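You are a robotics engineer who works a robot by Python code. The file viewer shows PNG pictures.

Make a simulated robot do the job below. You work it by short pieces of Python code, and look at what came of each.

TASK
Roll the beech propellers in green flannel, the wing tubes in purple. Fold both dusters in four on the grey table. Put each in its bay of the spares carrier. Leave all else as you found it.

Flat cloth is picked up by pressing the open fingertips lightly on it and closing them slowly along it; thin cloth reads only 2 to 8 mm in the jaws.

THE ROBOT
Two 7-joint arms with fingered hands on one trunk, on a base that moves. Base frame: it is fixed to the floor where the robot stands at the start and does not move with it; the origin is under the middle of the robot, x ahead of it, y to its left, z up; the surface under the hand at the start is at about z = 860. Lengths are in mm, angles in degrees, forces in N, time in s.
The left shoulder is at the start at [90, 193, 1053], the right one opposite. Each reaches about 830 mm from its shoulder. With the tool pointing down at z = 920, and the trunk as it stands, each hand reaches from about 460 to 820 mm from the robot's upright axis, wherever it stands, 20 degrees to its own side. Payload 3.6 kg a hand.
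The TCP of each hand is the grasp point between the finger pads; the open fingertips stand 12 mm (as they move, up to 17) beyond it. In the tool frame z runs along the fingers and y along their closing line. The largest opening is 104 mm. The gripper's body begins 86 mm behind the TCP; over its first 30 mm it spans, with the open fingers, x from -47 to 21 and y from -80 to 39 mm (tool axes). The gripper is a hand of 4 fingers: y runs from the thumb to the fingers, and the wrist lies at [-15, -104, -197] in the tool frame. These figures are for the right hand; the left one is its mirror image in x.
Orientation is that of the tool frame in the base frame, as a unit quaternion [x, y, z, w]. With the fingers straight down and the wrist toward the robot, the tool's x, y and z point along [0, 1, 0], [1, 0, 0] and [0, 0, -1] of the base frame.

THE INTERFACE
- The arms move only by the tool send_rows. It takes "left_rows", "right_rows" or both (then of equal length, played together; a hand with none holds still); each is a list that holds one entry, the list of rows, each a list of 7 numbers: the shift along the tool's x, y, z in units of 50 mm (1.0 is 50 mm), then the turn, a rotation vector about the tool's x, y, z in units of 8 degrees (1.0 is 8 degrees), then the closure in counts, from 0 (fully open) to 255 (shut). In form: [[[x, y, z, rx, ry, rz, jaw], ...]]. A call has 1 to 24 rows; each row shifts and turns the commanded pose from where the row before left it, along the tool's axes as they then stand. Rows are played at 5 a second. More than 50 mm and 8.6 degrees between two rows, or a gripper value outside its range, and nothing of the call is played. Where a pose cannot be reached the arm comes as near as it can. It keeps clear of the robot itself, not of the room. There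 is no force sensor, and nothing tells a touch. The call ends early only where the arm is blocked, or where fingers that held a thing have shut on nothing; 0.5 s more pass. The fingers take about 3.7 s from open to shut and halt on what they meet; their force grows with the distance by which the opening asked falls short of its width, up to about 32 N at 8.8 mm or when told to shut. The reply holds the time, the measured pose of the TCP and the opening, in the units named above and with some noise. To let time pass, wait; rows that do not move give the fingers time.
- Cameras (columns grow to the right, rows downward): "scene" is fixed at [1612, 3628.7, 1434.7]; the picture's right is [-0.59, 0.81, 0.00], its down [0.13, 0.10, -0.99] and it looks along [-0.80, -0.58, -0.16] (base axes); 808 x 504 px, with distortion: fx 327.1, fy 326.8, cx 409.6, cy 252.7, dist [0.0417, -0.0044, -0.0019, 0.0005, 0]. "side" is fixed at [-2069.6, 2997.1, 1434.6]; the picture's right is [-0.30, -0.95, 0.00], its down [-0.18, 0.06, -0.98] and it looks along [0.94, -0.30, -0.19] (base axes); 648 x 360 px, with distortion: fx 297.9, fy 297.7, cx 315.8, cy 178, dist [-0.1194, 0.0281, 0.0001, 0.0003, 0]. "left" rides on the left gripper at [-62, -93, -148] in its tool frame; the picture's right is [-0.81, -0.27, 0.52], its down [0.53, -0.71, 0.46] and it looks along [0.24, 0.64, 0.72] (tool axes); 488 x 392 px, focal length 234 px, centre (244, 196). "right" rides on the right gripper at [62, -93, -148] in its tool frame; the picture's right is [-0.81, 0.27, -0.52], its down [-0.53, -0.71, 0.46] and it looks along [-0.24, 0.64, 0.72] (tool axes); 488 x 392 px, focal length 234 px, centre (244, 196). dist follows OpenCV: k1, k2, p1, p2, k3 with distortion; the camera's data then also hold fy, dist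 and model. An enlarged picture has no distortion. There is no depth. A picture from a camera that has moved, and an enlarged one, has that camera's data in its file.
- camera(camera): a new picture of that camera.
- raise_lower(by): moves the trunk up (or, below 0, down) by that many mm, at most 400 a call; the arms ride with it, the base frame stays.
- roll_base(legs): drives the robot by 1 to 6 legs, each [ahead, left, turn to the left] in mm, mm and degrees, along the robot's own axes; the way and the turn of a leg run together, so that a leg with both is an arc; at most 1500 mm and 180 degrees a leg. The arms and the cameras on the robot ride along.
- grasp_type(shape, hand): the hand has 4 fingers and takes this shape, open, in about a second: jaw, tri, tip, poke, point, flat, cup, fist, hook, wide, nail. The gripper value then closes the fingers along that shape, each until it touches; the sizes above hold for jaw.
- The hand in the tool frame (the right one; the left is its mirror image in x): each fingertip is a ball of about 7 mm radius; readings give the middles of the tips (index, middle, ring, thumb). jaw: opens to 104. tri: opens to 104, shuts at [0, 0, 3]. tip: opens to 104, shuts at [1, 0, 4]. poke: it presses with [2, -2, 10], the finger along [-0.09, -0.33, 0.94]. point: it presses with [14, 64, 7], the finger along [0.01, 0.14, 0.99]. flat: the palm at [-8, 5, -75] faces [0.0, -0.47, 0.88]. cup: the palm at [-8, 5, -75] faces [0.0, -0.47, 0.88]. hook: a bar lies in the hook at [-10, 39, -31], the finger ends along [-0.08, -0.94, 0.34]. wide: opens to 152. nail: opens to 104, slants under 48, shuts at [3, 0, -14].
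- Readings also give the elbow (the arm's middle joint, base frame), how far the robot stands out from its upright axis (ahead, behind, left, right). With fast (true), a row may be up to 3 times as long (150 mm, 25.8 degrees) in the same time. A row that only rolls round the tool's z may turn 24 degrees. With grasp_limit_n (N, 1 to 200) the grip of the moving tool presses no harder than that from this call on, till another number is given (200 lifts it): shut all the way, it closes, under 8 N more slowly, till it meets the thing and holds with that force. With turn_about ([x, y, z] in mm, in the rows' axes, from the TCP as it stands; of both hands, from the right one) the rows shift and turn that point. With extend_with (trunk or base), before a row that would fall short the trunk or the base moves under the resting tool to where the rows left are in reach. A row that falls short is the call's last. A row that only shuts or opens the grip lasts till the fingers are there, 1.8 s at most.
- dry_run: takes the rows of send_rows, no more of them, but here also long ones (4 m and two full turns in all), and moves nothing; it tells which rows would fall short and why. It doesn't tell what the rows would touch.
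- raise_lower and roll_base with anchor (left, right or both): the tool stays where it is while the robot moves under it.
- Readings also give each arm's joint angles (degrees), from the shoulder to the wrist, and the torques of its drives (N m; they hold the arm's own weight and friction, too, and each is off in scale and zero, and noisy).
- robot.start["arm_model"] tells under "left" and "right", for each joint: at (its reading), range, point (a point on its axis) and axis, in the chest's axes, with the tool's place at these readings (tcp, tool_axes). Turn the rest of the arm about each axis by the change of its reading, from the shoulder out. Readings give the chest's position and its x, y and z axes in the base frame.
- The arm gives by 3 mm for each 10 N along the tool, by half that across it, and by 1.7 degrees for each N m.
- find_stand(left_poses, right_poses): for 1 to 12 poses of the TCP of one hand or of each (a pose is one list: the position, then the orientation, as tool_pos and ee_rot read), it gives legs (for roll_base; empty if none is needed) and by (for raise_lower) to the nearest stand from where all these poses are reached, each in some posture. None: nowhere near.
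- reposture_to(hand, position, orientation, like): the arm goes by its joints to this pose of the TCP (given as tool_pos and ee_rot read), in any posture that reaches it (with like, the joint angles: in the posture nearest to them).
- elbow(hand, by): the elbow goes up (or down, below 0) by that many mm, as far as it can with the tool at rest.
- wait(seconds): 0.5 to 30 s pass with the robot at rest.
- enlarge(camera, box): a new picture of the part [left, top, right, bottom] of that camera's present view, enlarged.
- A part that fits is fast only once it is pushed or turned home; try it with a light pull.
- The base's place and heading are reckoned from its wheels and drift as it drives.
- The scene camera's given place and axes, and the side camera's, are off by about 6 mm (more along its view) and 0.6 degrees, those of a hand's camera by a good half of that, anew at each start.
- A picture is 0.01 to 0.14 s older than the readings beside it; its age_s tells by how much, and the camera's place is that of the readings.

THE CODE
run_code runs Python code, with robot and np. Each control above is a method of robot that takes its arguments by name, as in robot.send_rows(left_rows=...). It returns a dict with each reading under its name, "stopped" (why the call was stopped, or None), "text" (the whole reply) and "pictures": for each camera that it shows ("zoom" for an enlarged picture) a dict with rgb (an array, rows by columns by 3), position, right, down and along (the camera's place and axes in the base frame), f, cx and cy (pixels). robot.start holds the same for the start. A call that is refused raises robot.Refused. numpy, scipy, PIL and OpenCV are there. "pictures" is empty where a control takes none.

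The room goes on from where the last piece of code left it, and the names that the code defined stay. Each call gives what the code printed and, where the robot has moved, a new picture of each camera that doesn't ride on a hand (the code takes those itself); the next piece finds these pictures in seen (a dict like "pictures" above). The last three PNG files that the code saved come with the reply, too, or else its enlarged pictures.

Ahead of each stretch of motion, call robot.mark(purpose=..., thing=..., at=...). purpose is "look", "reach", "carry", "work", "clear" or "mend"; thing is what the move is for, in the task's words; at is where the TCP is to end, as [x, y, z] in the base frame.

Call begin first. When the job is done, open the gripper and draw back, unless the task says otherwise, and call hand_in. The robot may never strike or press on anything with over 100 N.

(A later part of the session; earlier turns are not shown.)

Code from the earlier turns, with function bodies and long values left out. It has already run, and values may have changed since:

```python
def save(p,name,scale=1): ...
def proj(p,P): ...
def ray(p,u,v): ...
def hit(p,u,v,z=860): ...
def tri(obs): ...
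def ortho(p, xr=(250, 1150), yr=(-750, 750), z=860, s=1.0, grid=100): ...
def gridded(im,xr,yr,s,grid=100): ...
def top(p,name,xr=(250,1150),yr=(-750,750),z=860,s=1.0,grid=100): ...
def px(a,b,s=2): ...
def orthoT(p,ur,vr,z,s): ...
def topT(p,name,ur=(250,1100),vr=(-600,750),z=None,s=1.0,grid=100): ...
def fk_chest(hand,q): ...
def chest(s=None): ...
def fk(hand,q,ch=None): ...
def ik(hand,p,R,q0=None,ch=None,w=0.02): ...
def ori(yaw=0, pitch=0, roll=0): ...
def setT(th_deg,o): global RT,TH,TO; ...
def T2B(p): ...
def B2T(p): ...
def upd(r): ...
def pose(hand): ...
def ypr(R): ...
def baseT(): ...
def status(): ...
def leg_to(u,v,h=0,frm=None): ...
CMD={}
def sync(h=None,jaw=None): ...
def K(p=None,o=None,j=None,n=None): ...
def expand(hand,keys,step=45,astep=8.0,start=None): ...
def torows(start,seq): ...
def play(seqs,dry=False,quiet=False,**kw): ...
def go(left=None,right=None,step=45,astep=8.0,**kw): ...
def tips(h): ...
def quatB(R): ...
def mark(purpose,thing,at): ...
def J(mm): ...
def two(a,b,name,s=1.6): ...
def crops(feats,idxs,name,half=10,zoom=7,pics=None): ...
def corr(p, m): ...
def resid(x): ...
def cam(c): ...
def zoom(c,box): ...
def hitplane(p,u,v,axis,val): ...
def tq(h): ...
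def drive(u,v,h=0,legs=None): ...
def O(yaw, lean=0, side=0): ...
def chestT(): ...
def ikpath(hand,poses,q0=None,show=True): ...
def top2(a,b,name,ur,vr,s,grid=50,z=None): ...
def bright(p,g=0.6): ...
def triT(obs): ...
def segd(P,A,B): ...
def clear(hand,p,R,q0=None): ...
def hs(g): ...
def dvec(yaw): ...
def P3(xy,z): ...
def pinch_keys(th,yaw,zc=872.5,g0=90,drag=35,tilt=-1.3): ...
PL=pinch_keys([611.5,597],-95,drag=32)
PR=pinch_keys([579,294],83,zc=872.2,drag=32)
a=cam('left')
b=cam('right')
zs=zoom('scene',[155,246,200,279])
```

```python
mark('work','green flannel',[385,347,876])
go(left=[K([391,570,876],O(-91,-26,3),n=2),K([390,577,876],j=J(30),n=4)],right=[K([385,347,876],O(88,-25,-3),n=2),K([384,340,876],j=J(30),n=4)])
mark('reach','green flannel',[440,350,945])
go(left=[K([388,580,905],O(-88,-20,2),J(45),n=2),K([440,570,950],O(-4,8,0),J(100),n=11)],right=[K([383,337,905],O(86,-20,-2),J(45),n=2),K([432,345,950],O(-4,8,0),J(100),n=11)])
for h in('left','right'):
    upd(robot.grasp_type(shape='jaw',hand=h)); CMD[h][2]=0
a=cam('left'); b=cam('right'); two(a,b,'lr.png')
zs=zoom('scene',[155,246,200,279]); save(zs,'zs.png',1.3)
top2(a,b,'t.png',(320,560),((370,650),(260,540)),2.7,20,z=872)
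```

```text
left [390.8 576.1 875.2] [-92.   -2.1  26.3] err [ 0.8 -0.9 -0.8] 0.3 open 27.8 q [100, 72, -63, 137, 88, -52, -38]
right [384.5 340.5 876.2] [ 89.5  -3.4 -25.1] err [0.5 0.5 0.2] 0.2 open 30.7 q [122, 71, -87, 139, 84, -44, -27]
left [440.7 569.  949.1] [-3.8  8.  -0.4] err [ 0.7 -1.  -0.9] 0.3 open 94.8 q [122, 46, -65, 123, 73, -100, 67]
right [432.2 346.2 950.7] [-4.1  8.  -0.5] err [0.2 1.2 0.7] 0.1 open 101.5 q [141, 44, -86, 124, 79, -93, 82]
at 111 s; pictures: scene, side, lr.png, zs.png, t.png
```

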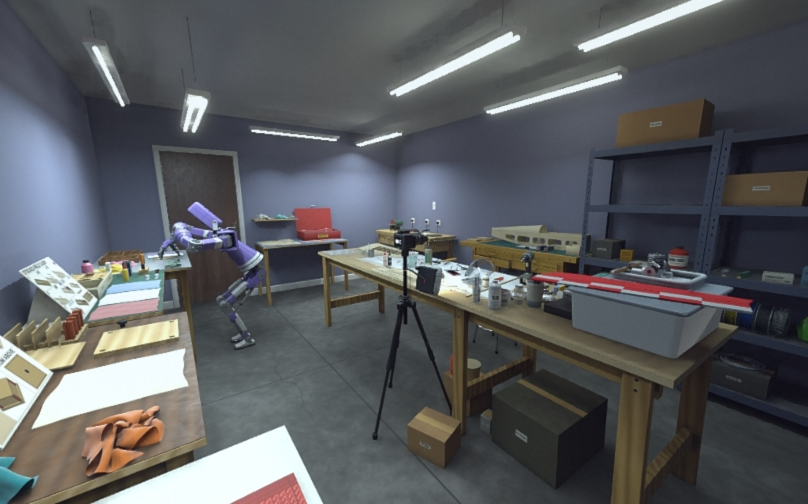

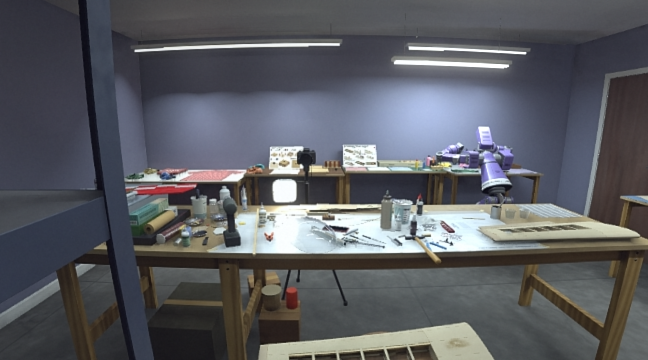

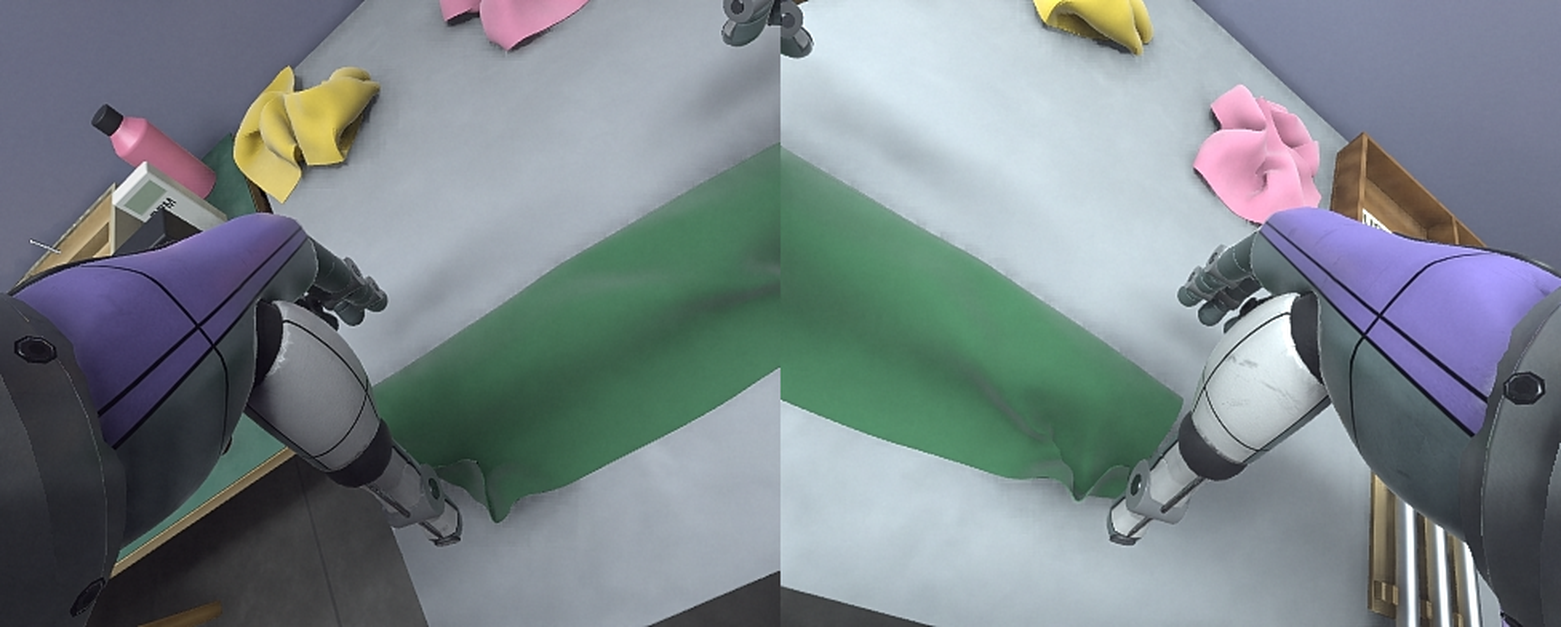

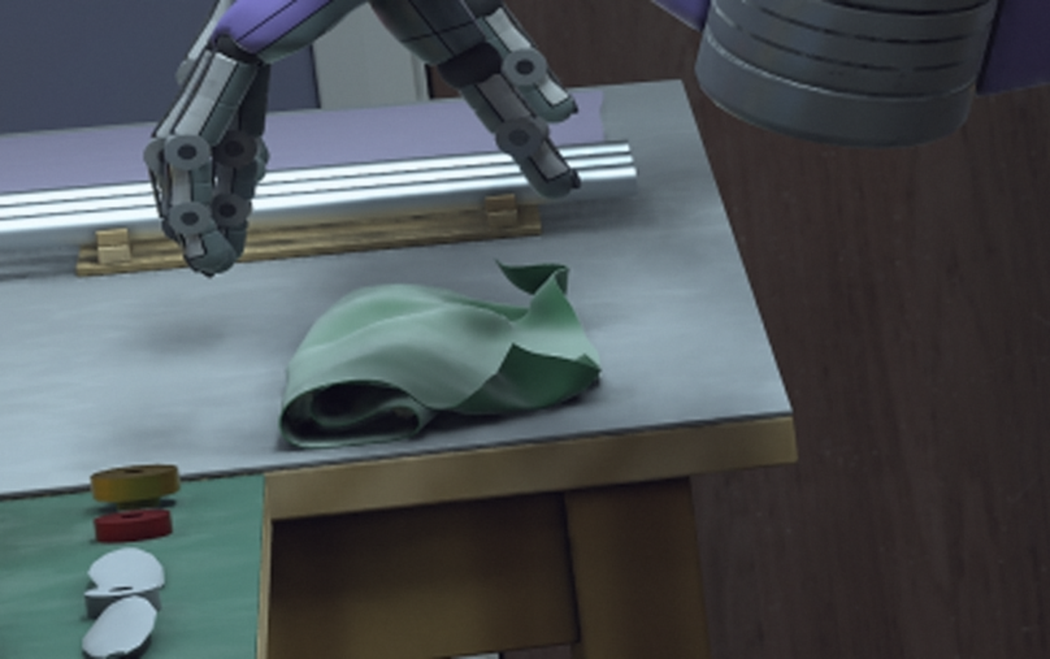

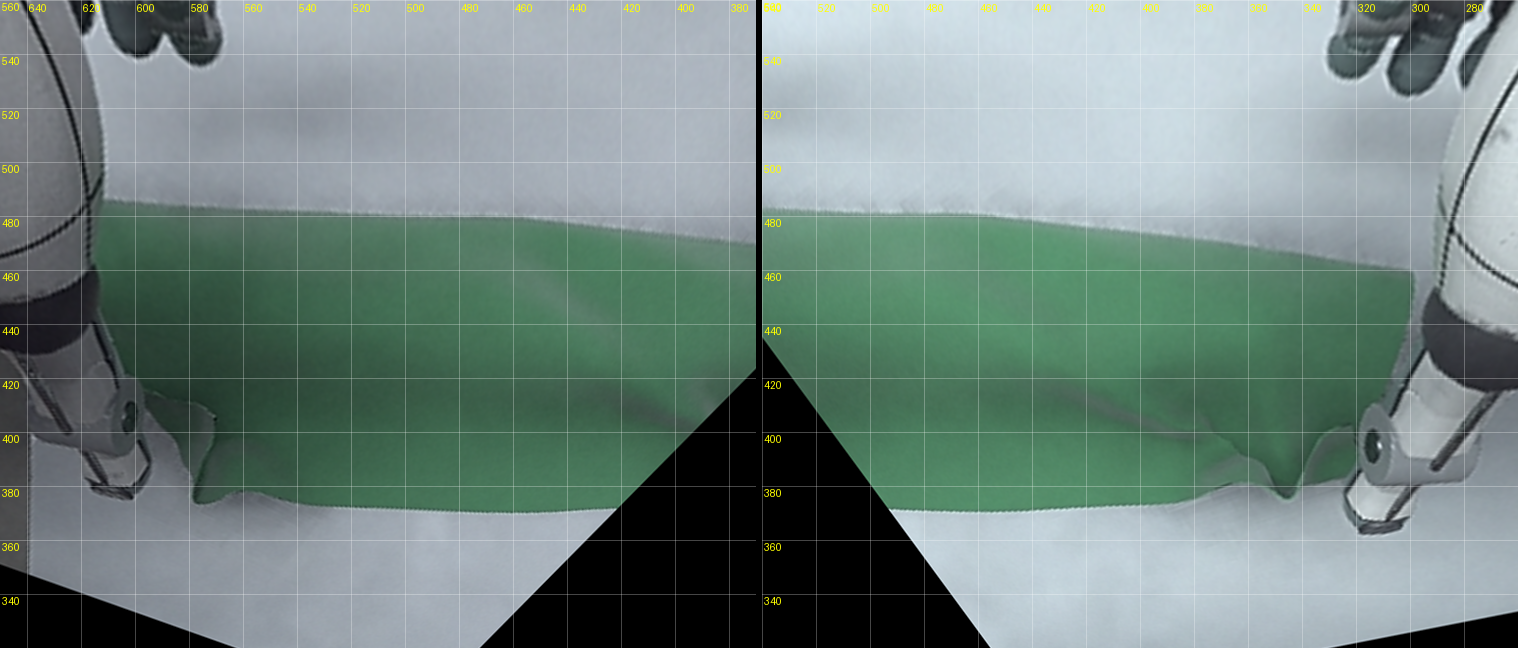

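```python
mark('reach','green flannel',[450,462,877])
def drive_anchor(u,v,h=0,anchor='both'):
    r=upd(robot.roll_base(legs=[leg_to(u,v,h)],anchor=anchor))
    for k in CMD:
        p,R=pose(k); CMD[k][0]=p; CMD[k][1]=R
    status(); return r
drive_anchor(-150,450)
go(left=[K([420,660,965],O(0,0),n=6)],right=[K([449,455,935],O(-4,6),J(84),n=4),K([450,462,905],O(-4,5),J(76),n=2)])
b=cam('right'); a=cam('left'); two(a,b,'lr.png')
topT(b,'t.png',ur=(320,560),vr=(280,660),s=3,grid=20,z=875)
print(tips('right').round(1))
zs=zoom('scene',[155,246,200,279]); save(zs,'zs.png',1.3)
```

```text
t 113.8 stopped None base [-148.5  450.8    0. ] chest [ -77.  451. 1065.]
left [438.6 568.4 949.2] [-4.3  7.8 -0.4] open 98.0 jaw q [123, 37, -68, 98, 67, -93, 51] elb [ 206.  810. 1055.]
right [430.5 345.3 950.5] [-3.9  8.  -0.5] open 96.6 jaw q [138, 36, -88, 99, 75, -86, 66] elb [ 200.   97. 1115.]
left [419.9 659.9 964.5] [0.1 0.1 0.2] err [-0.1 -0.1 -0.5] 0.3 open 98.0 q [121, 54, -64, 110, 65, -90, 51]
right [450.2 462.1 905.1] [-4.1  4.9 -0.4] err [0.2 0.1 0.1] 0.1 open 75.1 q [134, 17, -92, 89, 68, -83, 76]
[[493.5 464.5 897.6]
 [496.8 448.3 897.1]
 [494.3 432.1 901.3]
 [408.1 465.3 906.1]]
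at 116 s; pictures: scene, side, lr.png, t.png, zs.png
```

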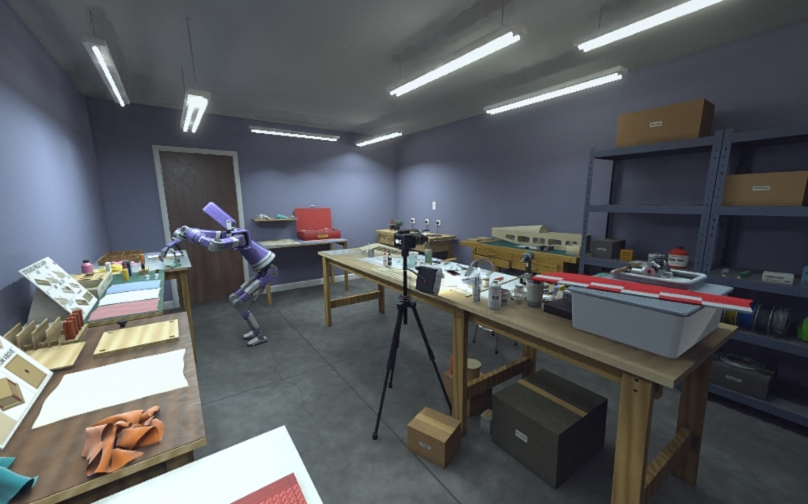

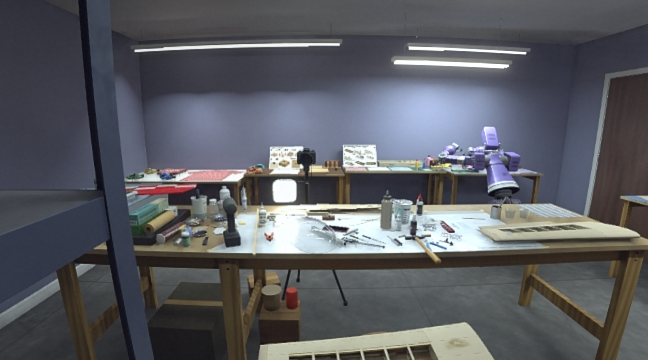

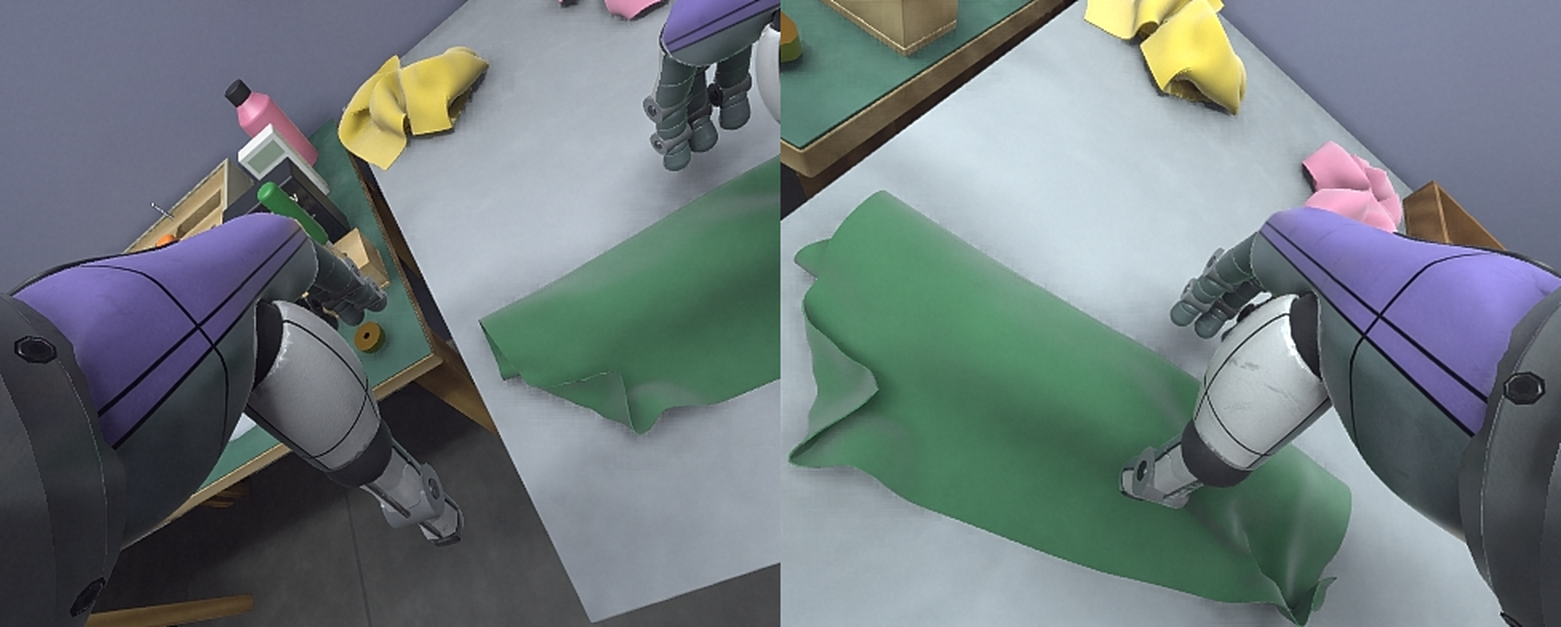

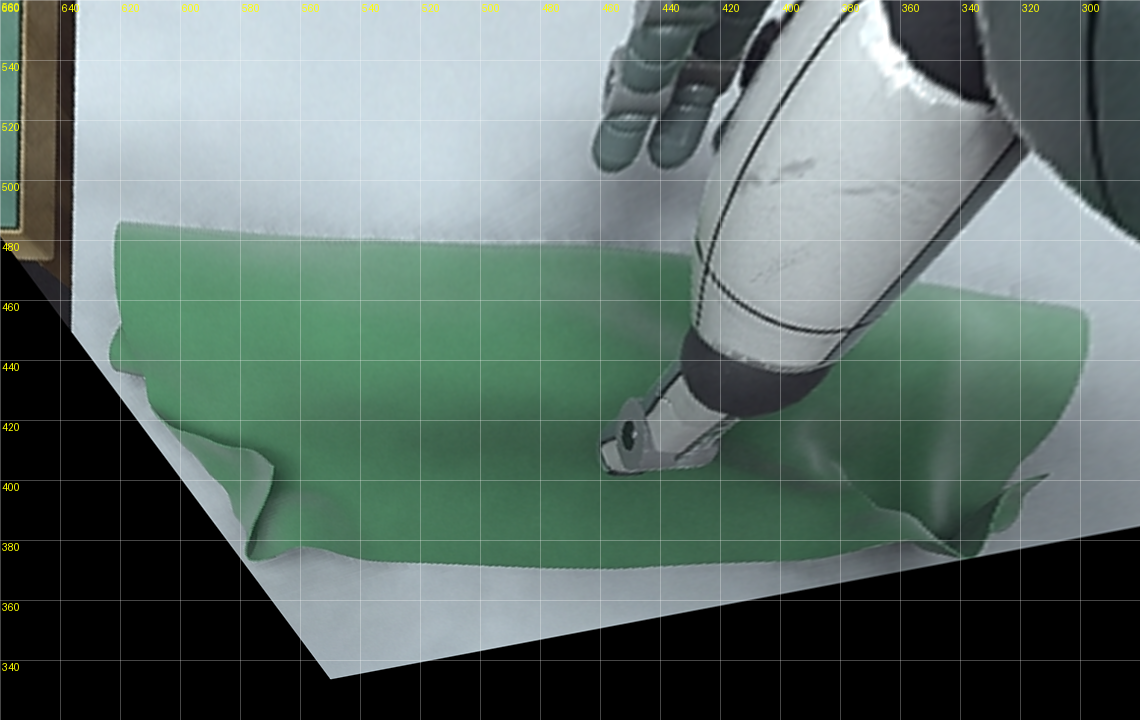

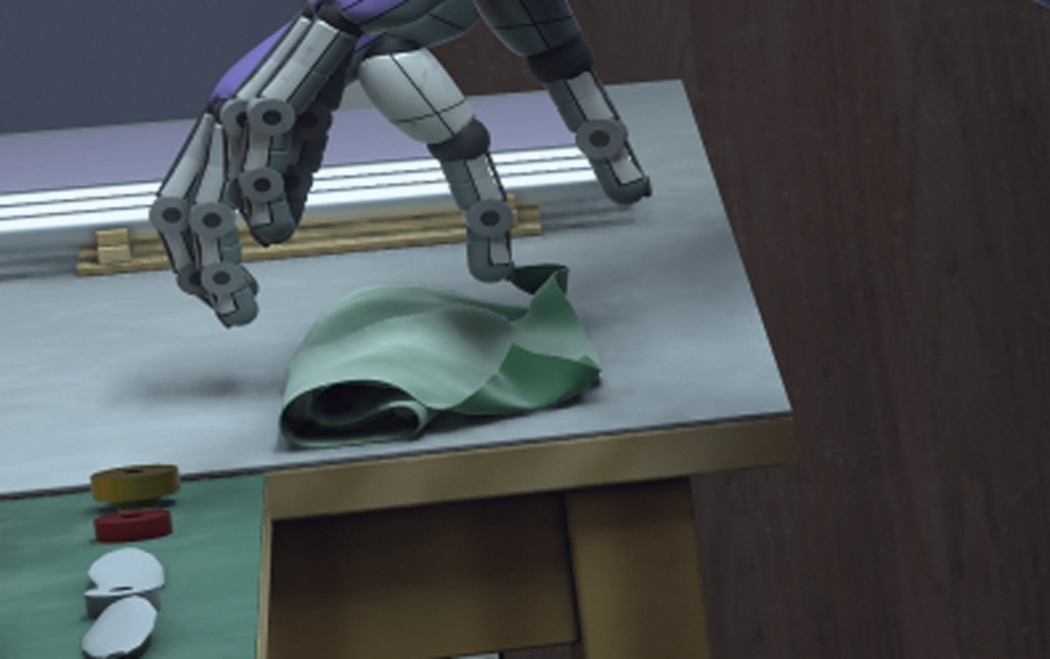

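```python
go(right=[K([446,463,876],O(-4,3),J(76),n=4),K(j=J(40),n=6),K(j=255),K()],grasp_limit_n=10)
print(tips('right').round(1))
b0=cam('right')
mark('work','green flannel',[385,463,882])
go(right=[K([446,463,890],O(-4,0),n=3),K([440,463,935],O(-4,-30),n=5)])
print(tips('right').round(1))
b=cam('right'); two(b0,b,'lr.png')
zs=zoom('scene',[155,240,200,276]); save(zs,'zs.png',1.3)
a=cam('left'); save(a,'l.png',2)
```

```text
right [447.  463.  880.1] [-4.1  2.8 -0.3] err [1.  0.  4.1] 0.2 open 36.5 q [132, 18, -93, 92, 63, -82, 80]
[[473.3 467.3 875. ]
 [470.1 450.2 875.1]
 [468.1 434.4 877.7]
 [428.3 464.1 879.4]]
STOPPED stopped in row 8 (right hand): the held thing left the tool; the commanded pose is now the measured one
t: 122.2
left_tool_pos: [598.9, 503.2, 964.2]
left_ee_rot: [0.806, 0.592, 0.001, -0.002]
left_opening: 98.0
left_shape: jaw
left_fingertips: [[-6.9, 57.1, 2.6], [10.2, 59.0, 4.2], [27.3, 60.5, -0.2], [-0.4, -60.0, 1.7]]
left_joint angles: [120.7, 54.1, -63.5, 110.1, 65.3, -90.1, 50.6]
left_joint torques: [13.29, 0.7, 5.83, 0.42, -0.45, 0.48, -0.07]
left_elbow: [404.0, 795.0, 1050.0]
right_tool_pos: [558.8, 309.7, 934.1]
right_ee_rot: [0.8, 0.545, 0.157, 0.196]
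right_opening: 3.2
right_shape: jaw
right_fingertips: [[6.1, 9.0, 3.8], [-11.9, 11.3, 4.5], [-27.1, 7.0, -0.2], [-0.3, -8.6, 3.0]]
righ
right [439.8 463.4 934.1] [ -4.6 -29.    2.5] err [-0.2  0.4 -0.9] 0.9 open 3.2 q [136, 21, -101, 116, 31, -90, 104]
[[449.9 468.9 935.4]
 [451.1 450.8 935.2]
 [444.2 435.9 936.6]
 [433.8 463.7 927.3]]
at 122 s; pictures: scene, side, lr.png, zs.png, l.png
```

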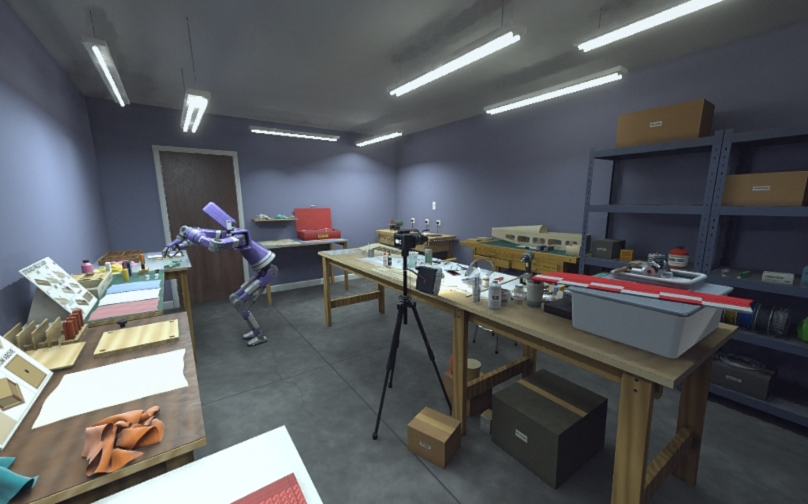

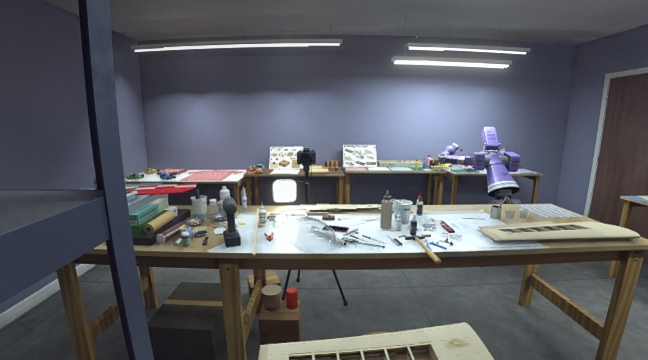

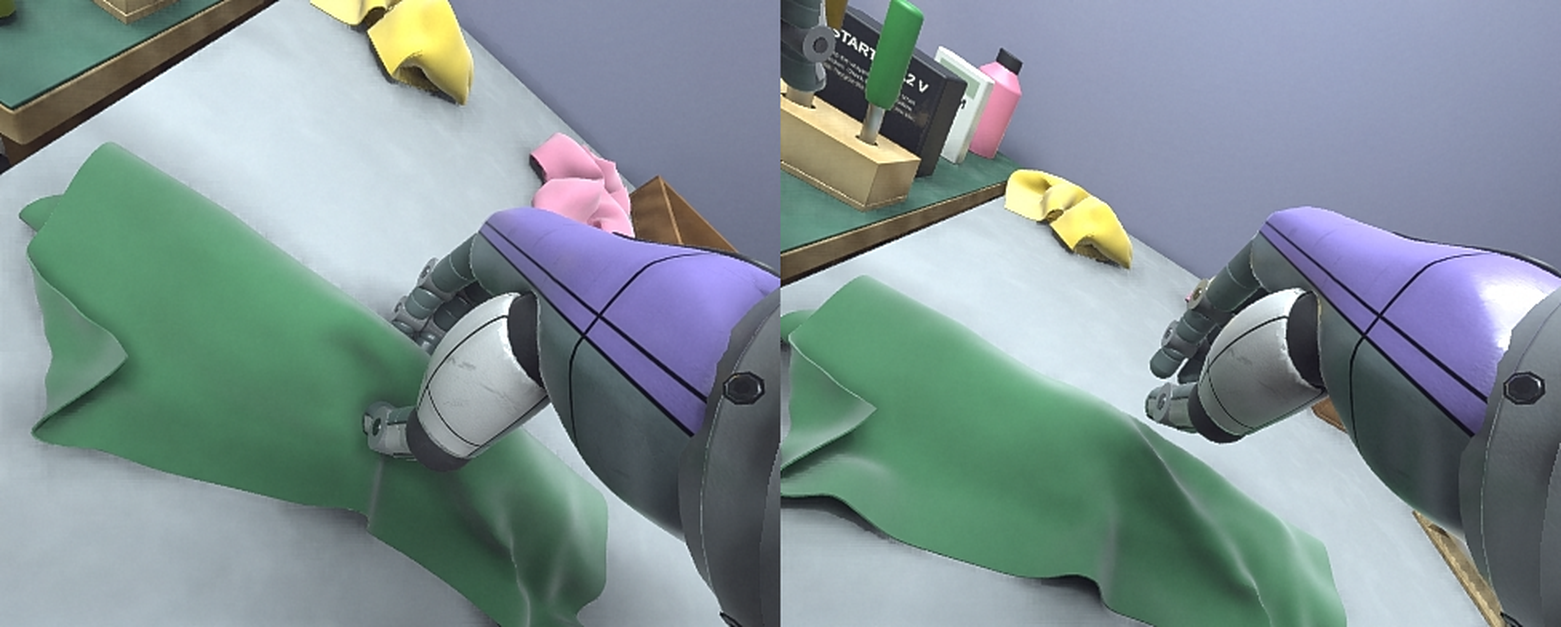

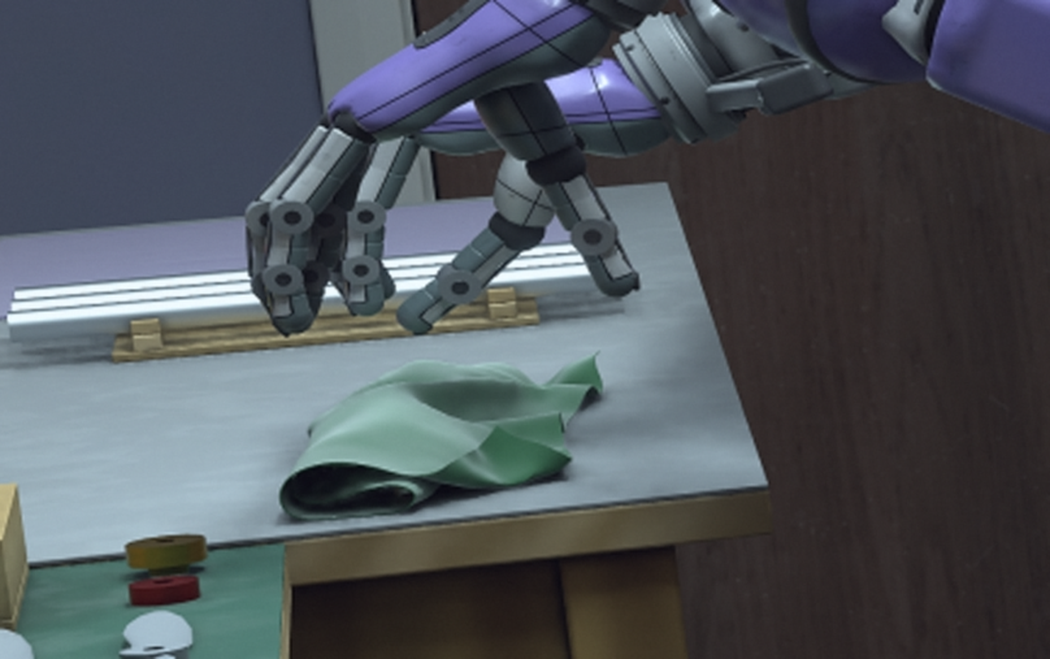

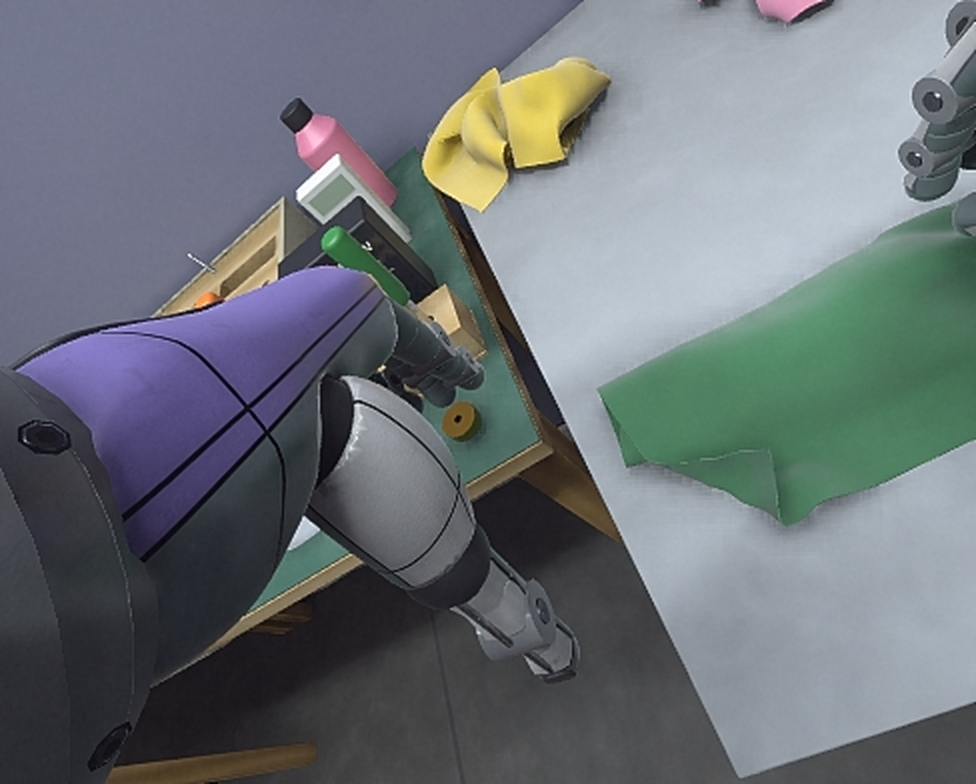

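```python
sync('right')
mark('mend','green flannel',[440,463,873])
go(right=[K([440,463,925],O(-4,0),J(78),n=10),K([440,463,908],n=1)])
b=cam('right'); a=cam('left'); two(a,b,'lr.png')
topT(b,'t.png',ur=(320,560),vr=(280,660),s=3,grid=20,z=873)
zs=zoom('scene',[158,250,196,277]); save(zs,'zs.png',1.3)
```

```text
right [439.7 463.1 907.7] [-4.1 -0.1 -0.1] err [-0.3  0.1 -0.3] 0.2 open 80.9 q [135, 19, -93, 96, 62, -84, 83]
at 125 s; pictures: scene, side, lr.png, t.png, zs.png
```

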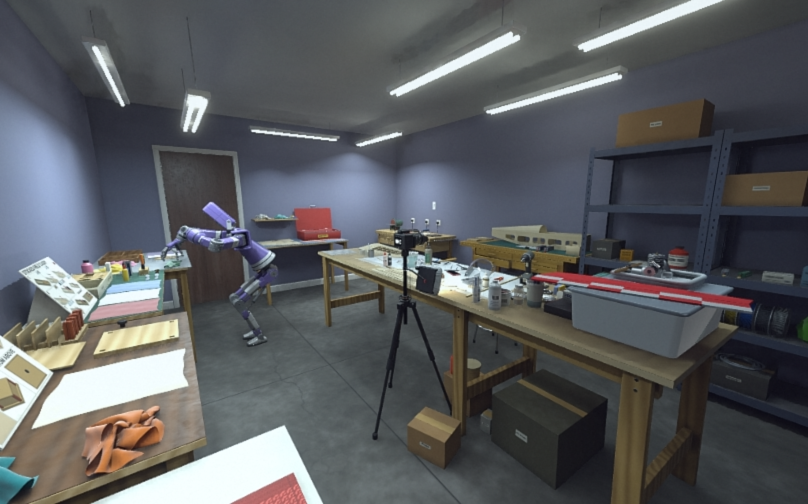

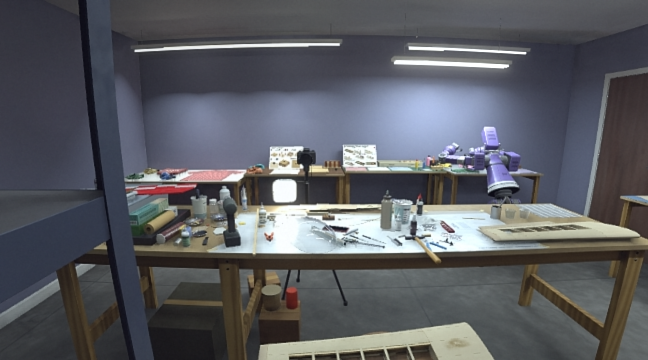

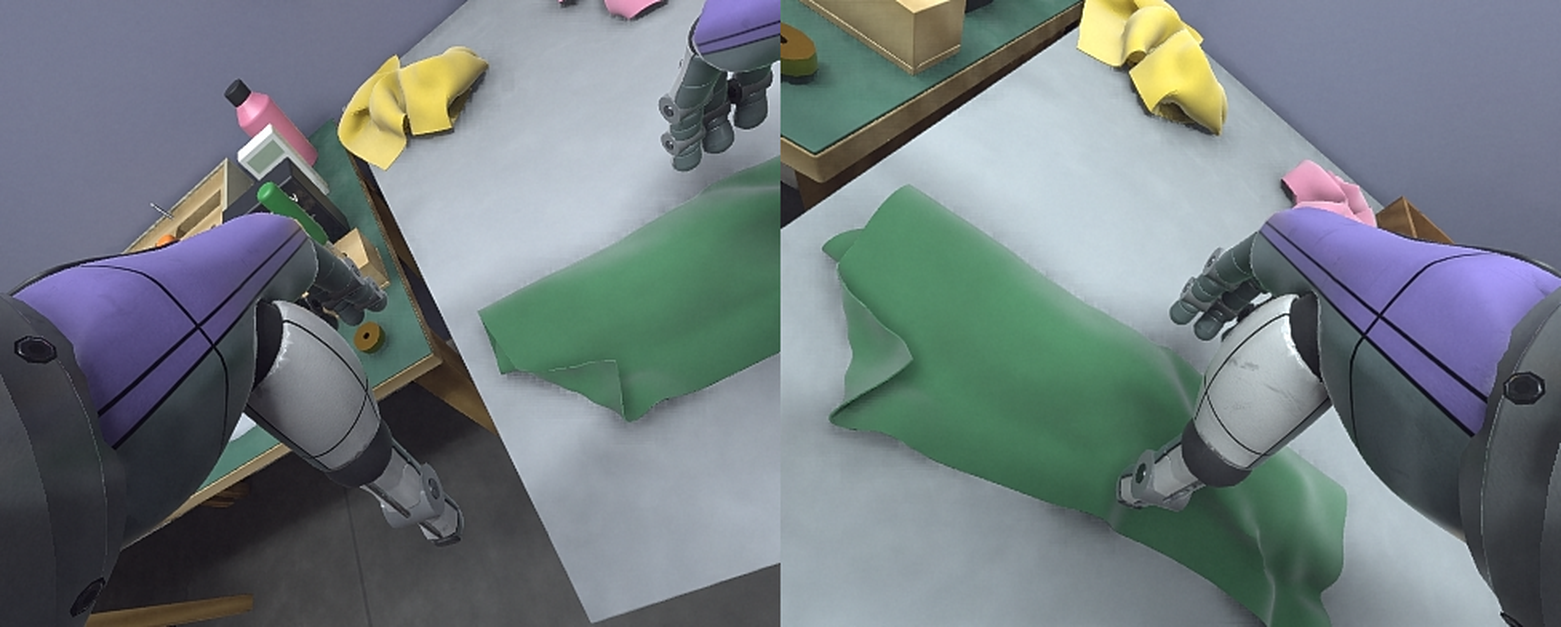

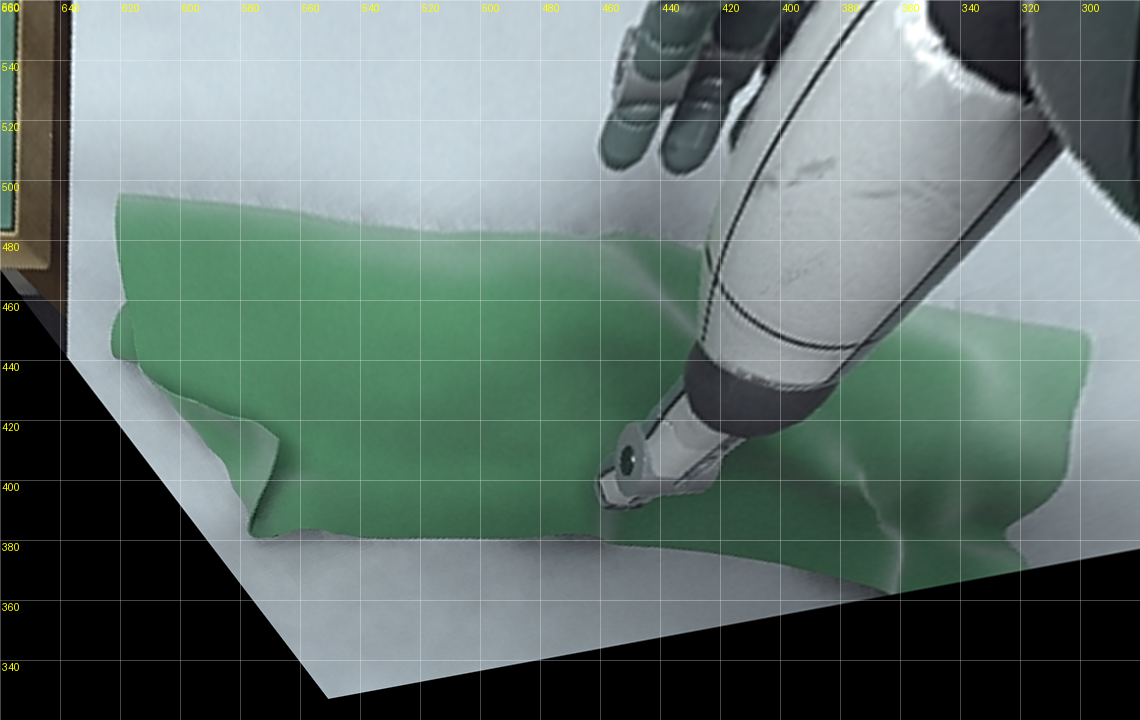

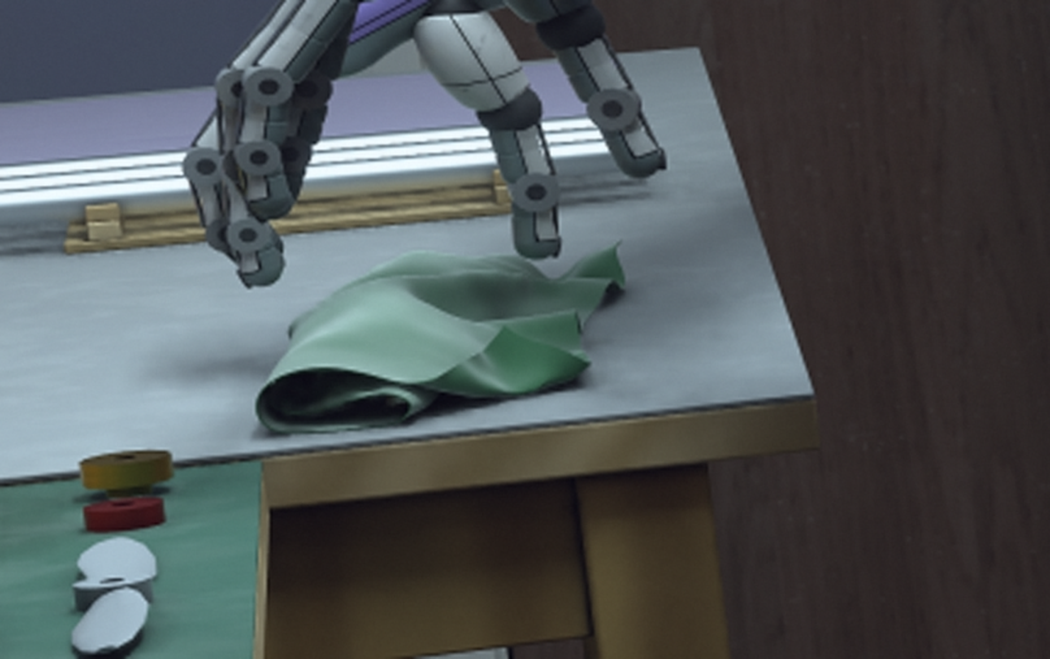

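```python
go(right=[K([440,462,880],O(-7,0),J(76),n=3),K([440,462,873],n=2)])
print(tips('right').round(1))
go(right=[K(j=J(52),n=6)])
print(tips('right').round(1))
b0=cam('right')
go(right=[K(j=J(30),n=6),K(j=255),K()],grasp_limit_n=12)
print(tips('right').round(1))
b=cam('right'); two(b0,b,'lr.png')
zs=zoom('scene',[158,250,196,277]); save(zs,'zs.png',1.3)
```

```text
right [439.8 461.7 873.4] [-7.2  0.   0. ] err [-0.2 -0.3  0.4] 0.2 open 77.1 q [132, 18, -95, 96, 59, -84, 88]
[[484.3 462.5 869.7]
 [483.6 444.7 869.3]
 [478.6 430.1 873.8]
 [395.2 467.2 870.9]]
right [439.7 461.6 874.1] [-7.2  0.   0. ] err [-0.3 -0.4  1.1] 0.2 open 44.4 q [132, 18, -95, 96, 59, -84, 88]
[[470.8 463.  869.8]
 [467.7 446.9 871.5]
 [463.3 430.7 874.1]
 [414.1 464.9 872.6]]
right [439.7 462.  879. ] [-7.3 -0.1  0.2] err [-0.3  0.   6. ] 0.3 open 31.0 q [132, 18, -95, 96, 60, -84, 87]
[[464.6 464.2 874.5]
 [459.  448.  875.7]
 [454.9 433.2 879.2]
 [422.8 464.6 877.5]]
at 132 s; pictures: scene, side, lr.png, zs.png
```

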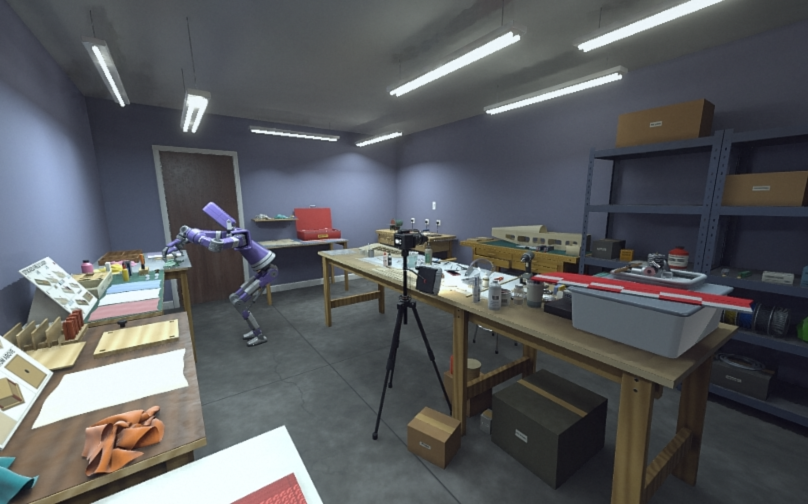

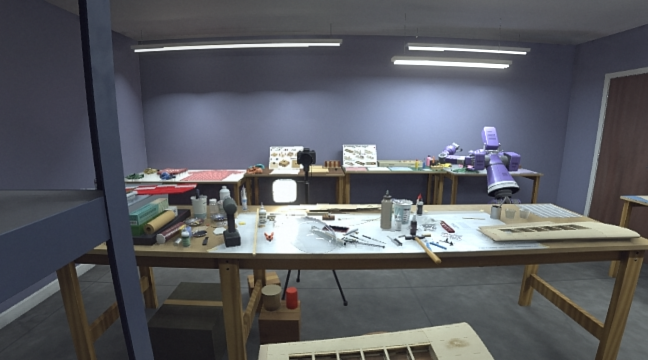

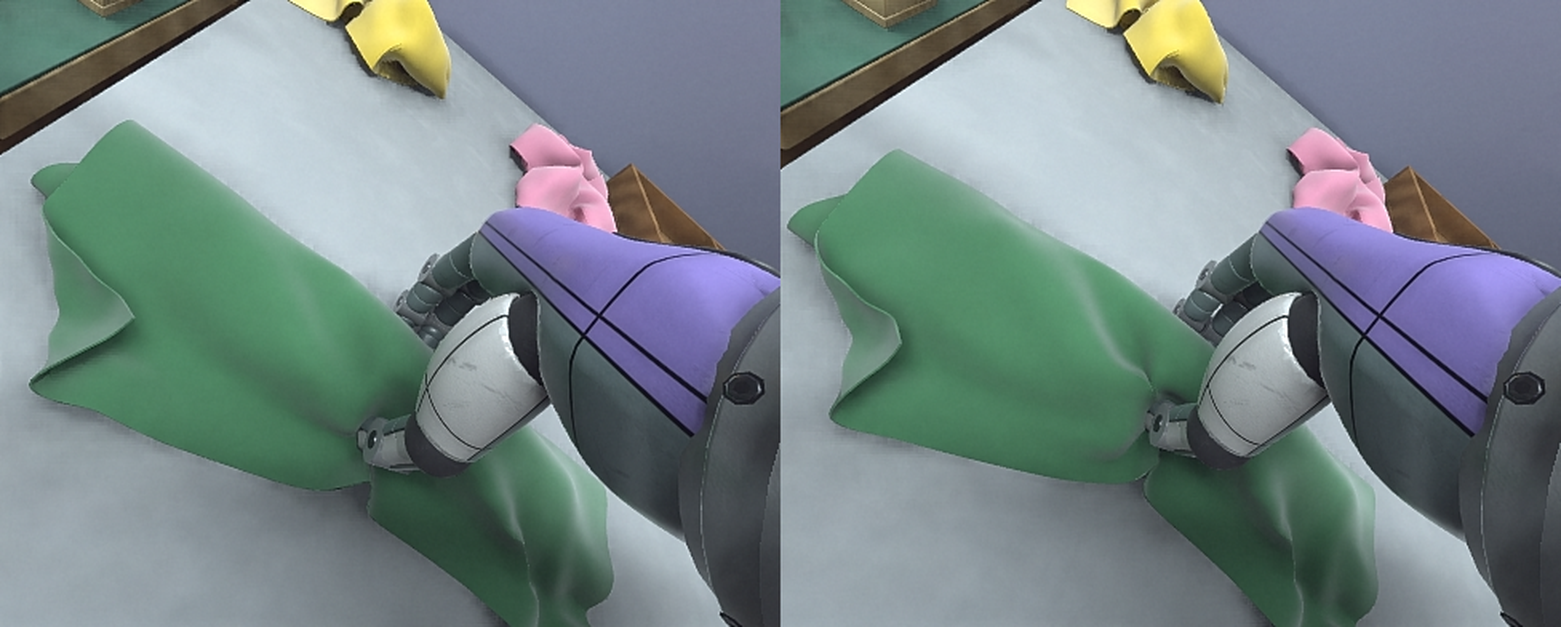

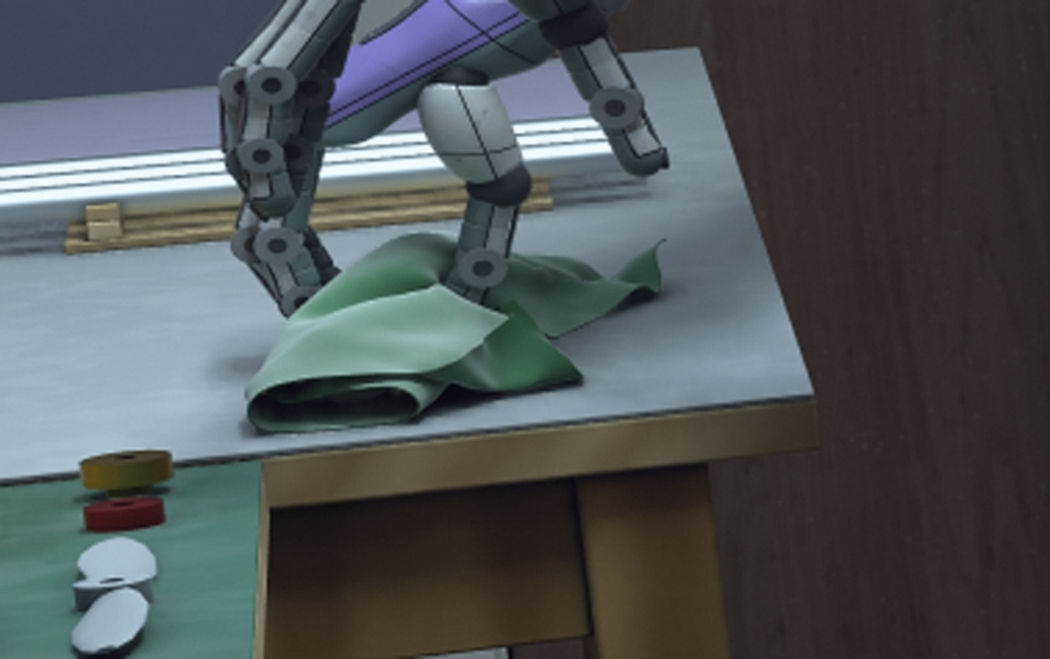

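```python
mark('work','green flannel',[385,463,882])
go(right=[K([440,462,882],n=3),K([440,462,897],n=3)])
print(tips('right').round(1))
b=cam('right'); a=cam('left'); two(a,b,'lr.png')
zs=zoom('scene',[158,247,196,277]); save(zs,'zs.png',1.3)
```

```text
right [440.1 461.8 897. ] [-7.2  0.   0. ] err [ 0.1 -0.2  0. ] 0.2 open 15.7 q [134, 18, -93, 96, 61, -85, 86]
[[452.6 466.2 893.7]
 [453.4 449.1 893.7]
 [448.1 434.3 896.9]
 [431.  463.2 896.4]]
at 134 s; pictures: scene, side, lr.png, zs.png
```

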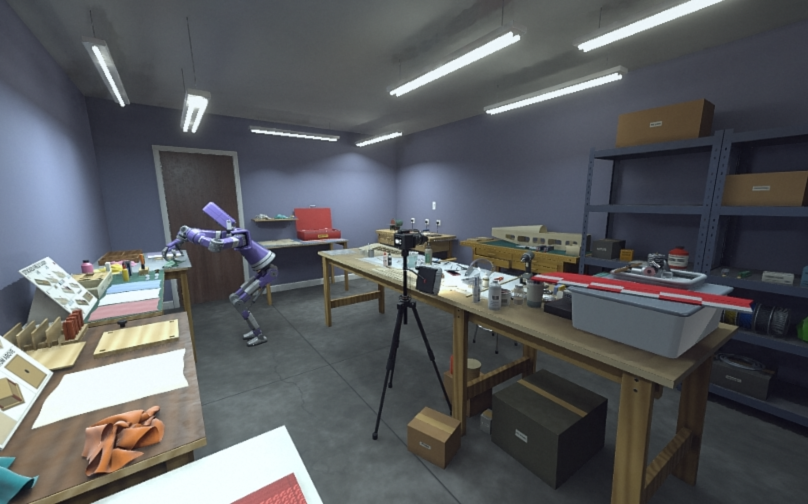

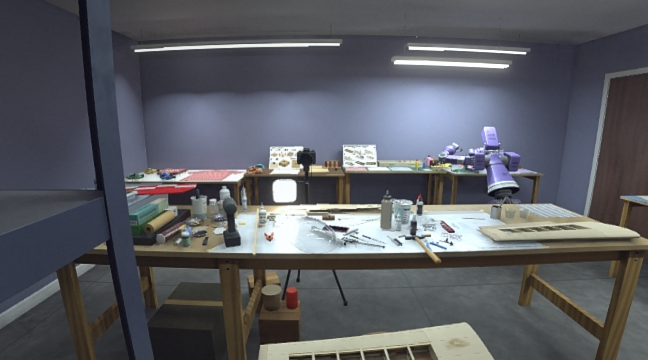

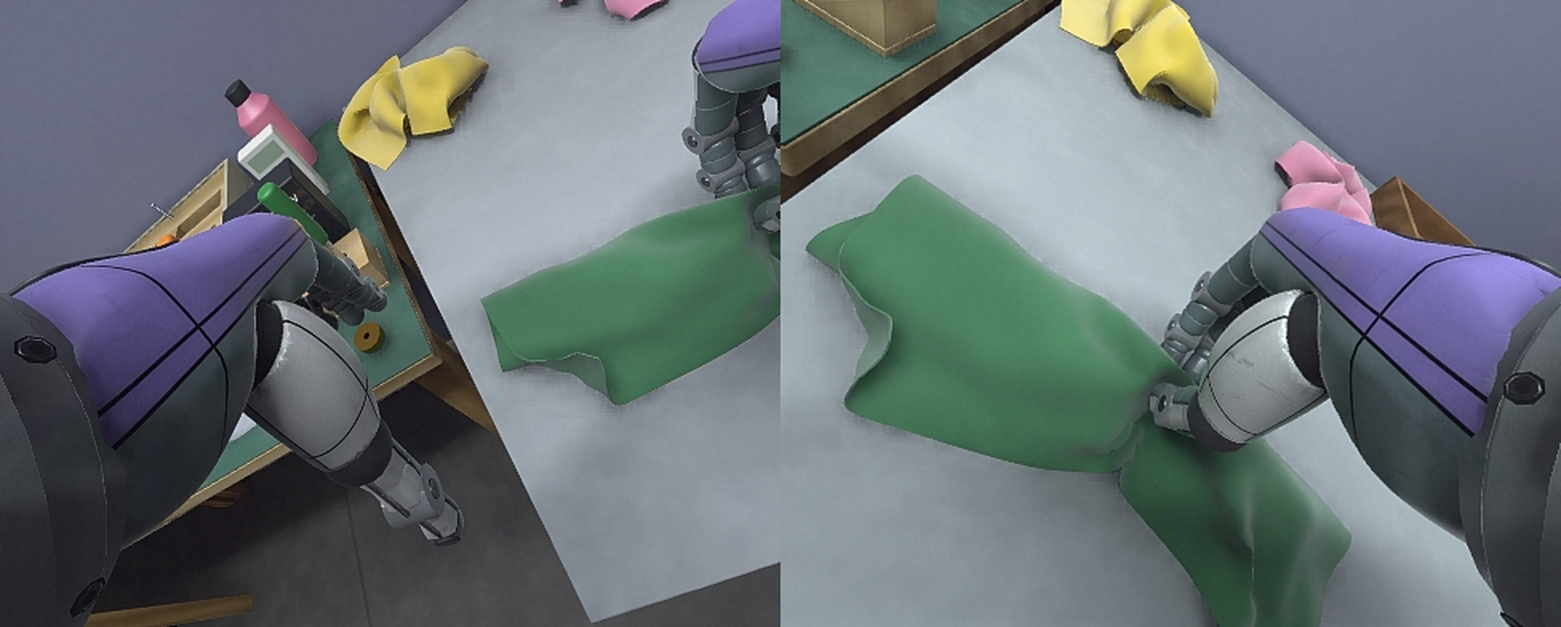

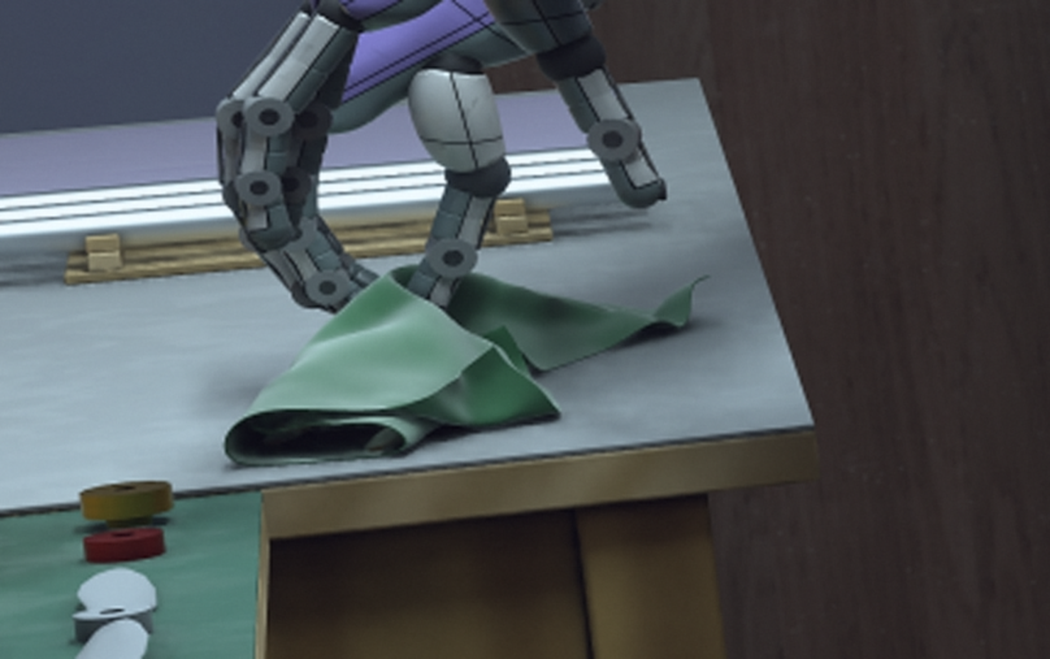

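```python
mark('mend','green flannel',[410,360,925])
go(right=[K([438,462,887],n=2),K([436,462,887],j=J(60),n=7),K([425,440,925],j=J(80),n=2),K([440,345,935],O(-7,0),J(104),n=4)],left=[K(n=9),K([440,600,940],O(-7,0),0,n=6)])
b=cam('right'); a=cam('left'); two(a,b,'lr.png')
top2(a,b,'t.png',(320,560),((370,650),(260,540)),2.7,20,z=868)
zs=zoom('scene',[158,250,196,277]); save(zs,'zs.png',1.3)
```

```text
left [439.3 600.1 938.8] [-6.9  0.3  0.3] err [-0.7  0.1 -1.2] 0.5 open 98.0 q [119, 46, -66, 106, 62, -87, 49]
right [439.6 345.7 935.3] [-7.2  0.   0. ] err [-0.4  0.7  0.3] 0.2 open 101.5 q [137, 38, -91, 105, 65, -84, 75]
at 140 s; pictures: scene, side, lr.png, t.png, zs.png
```

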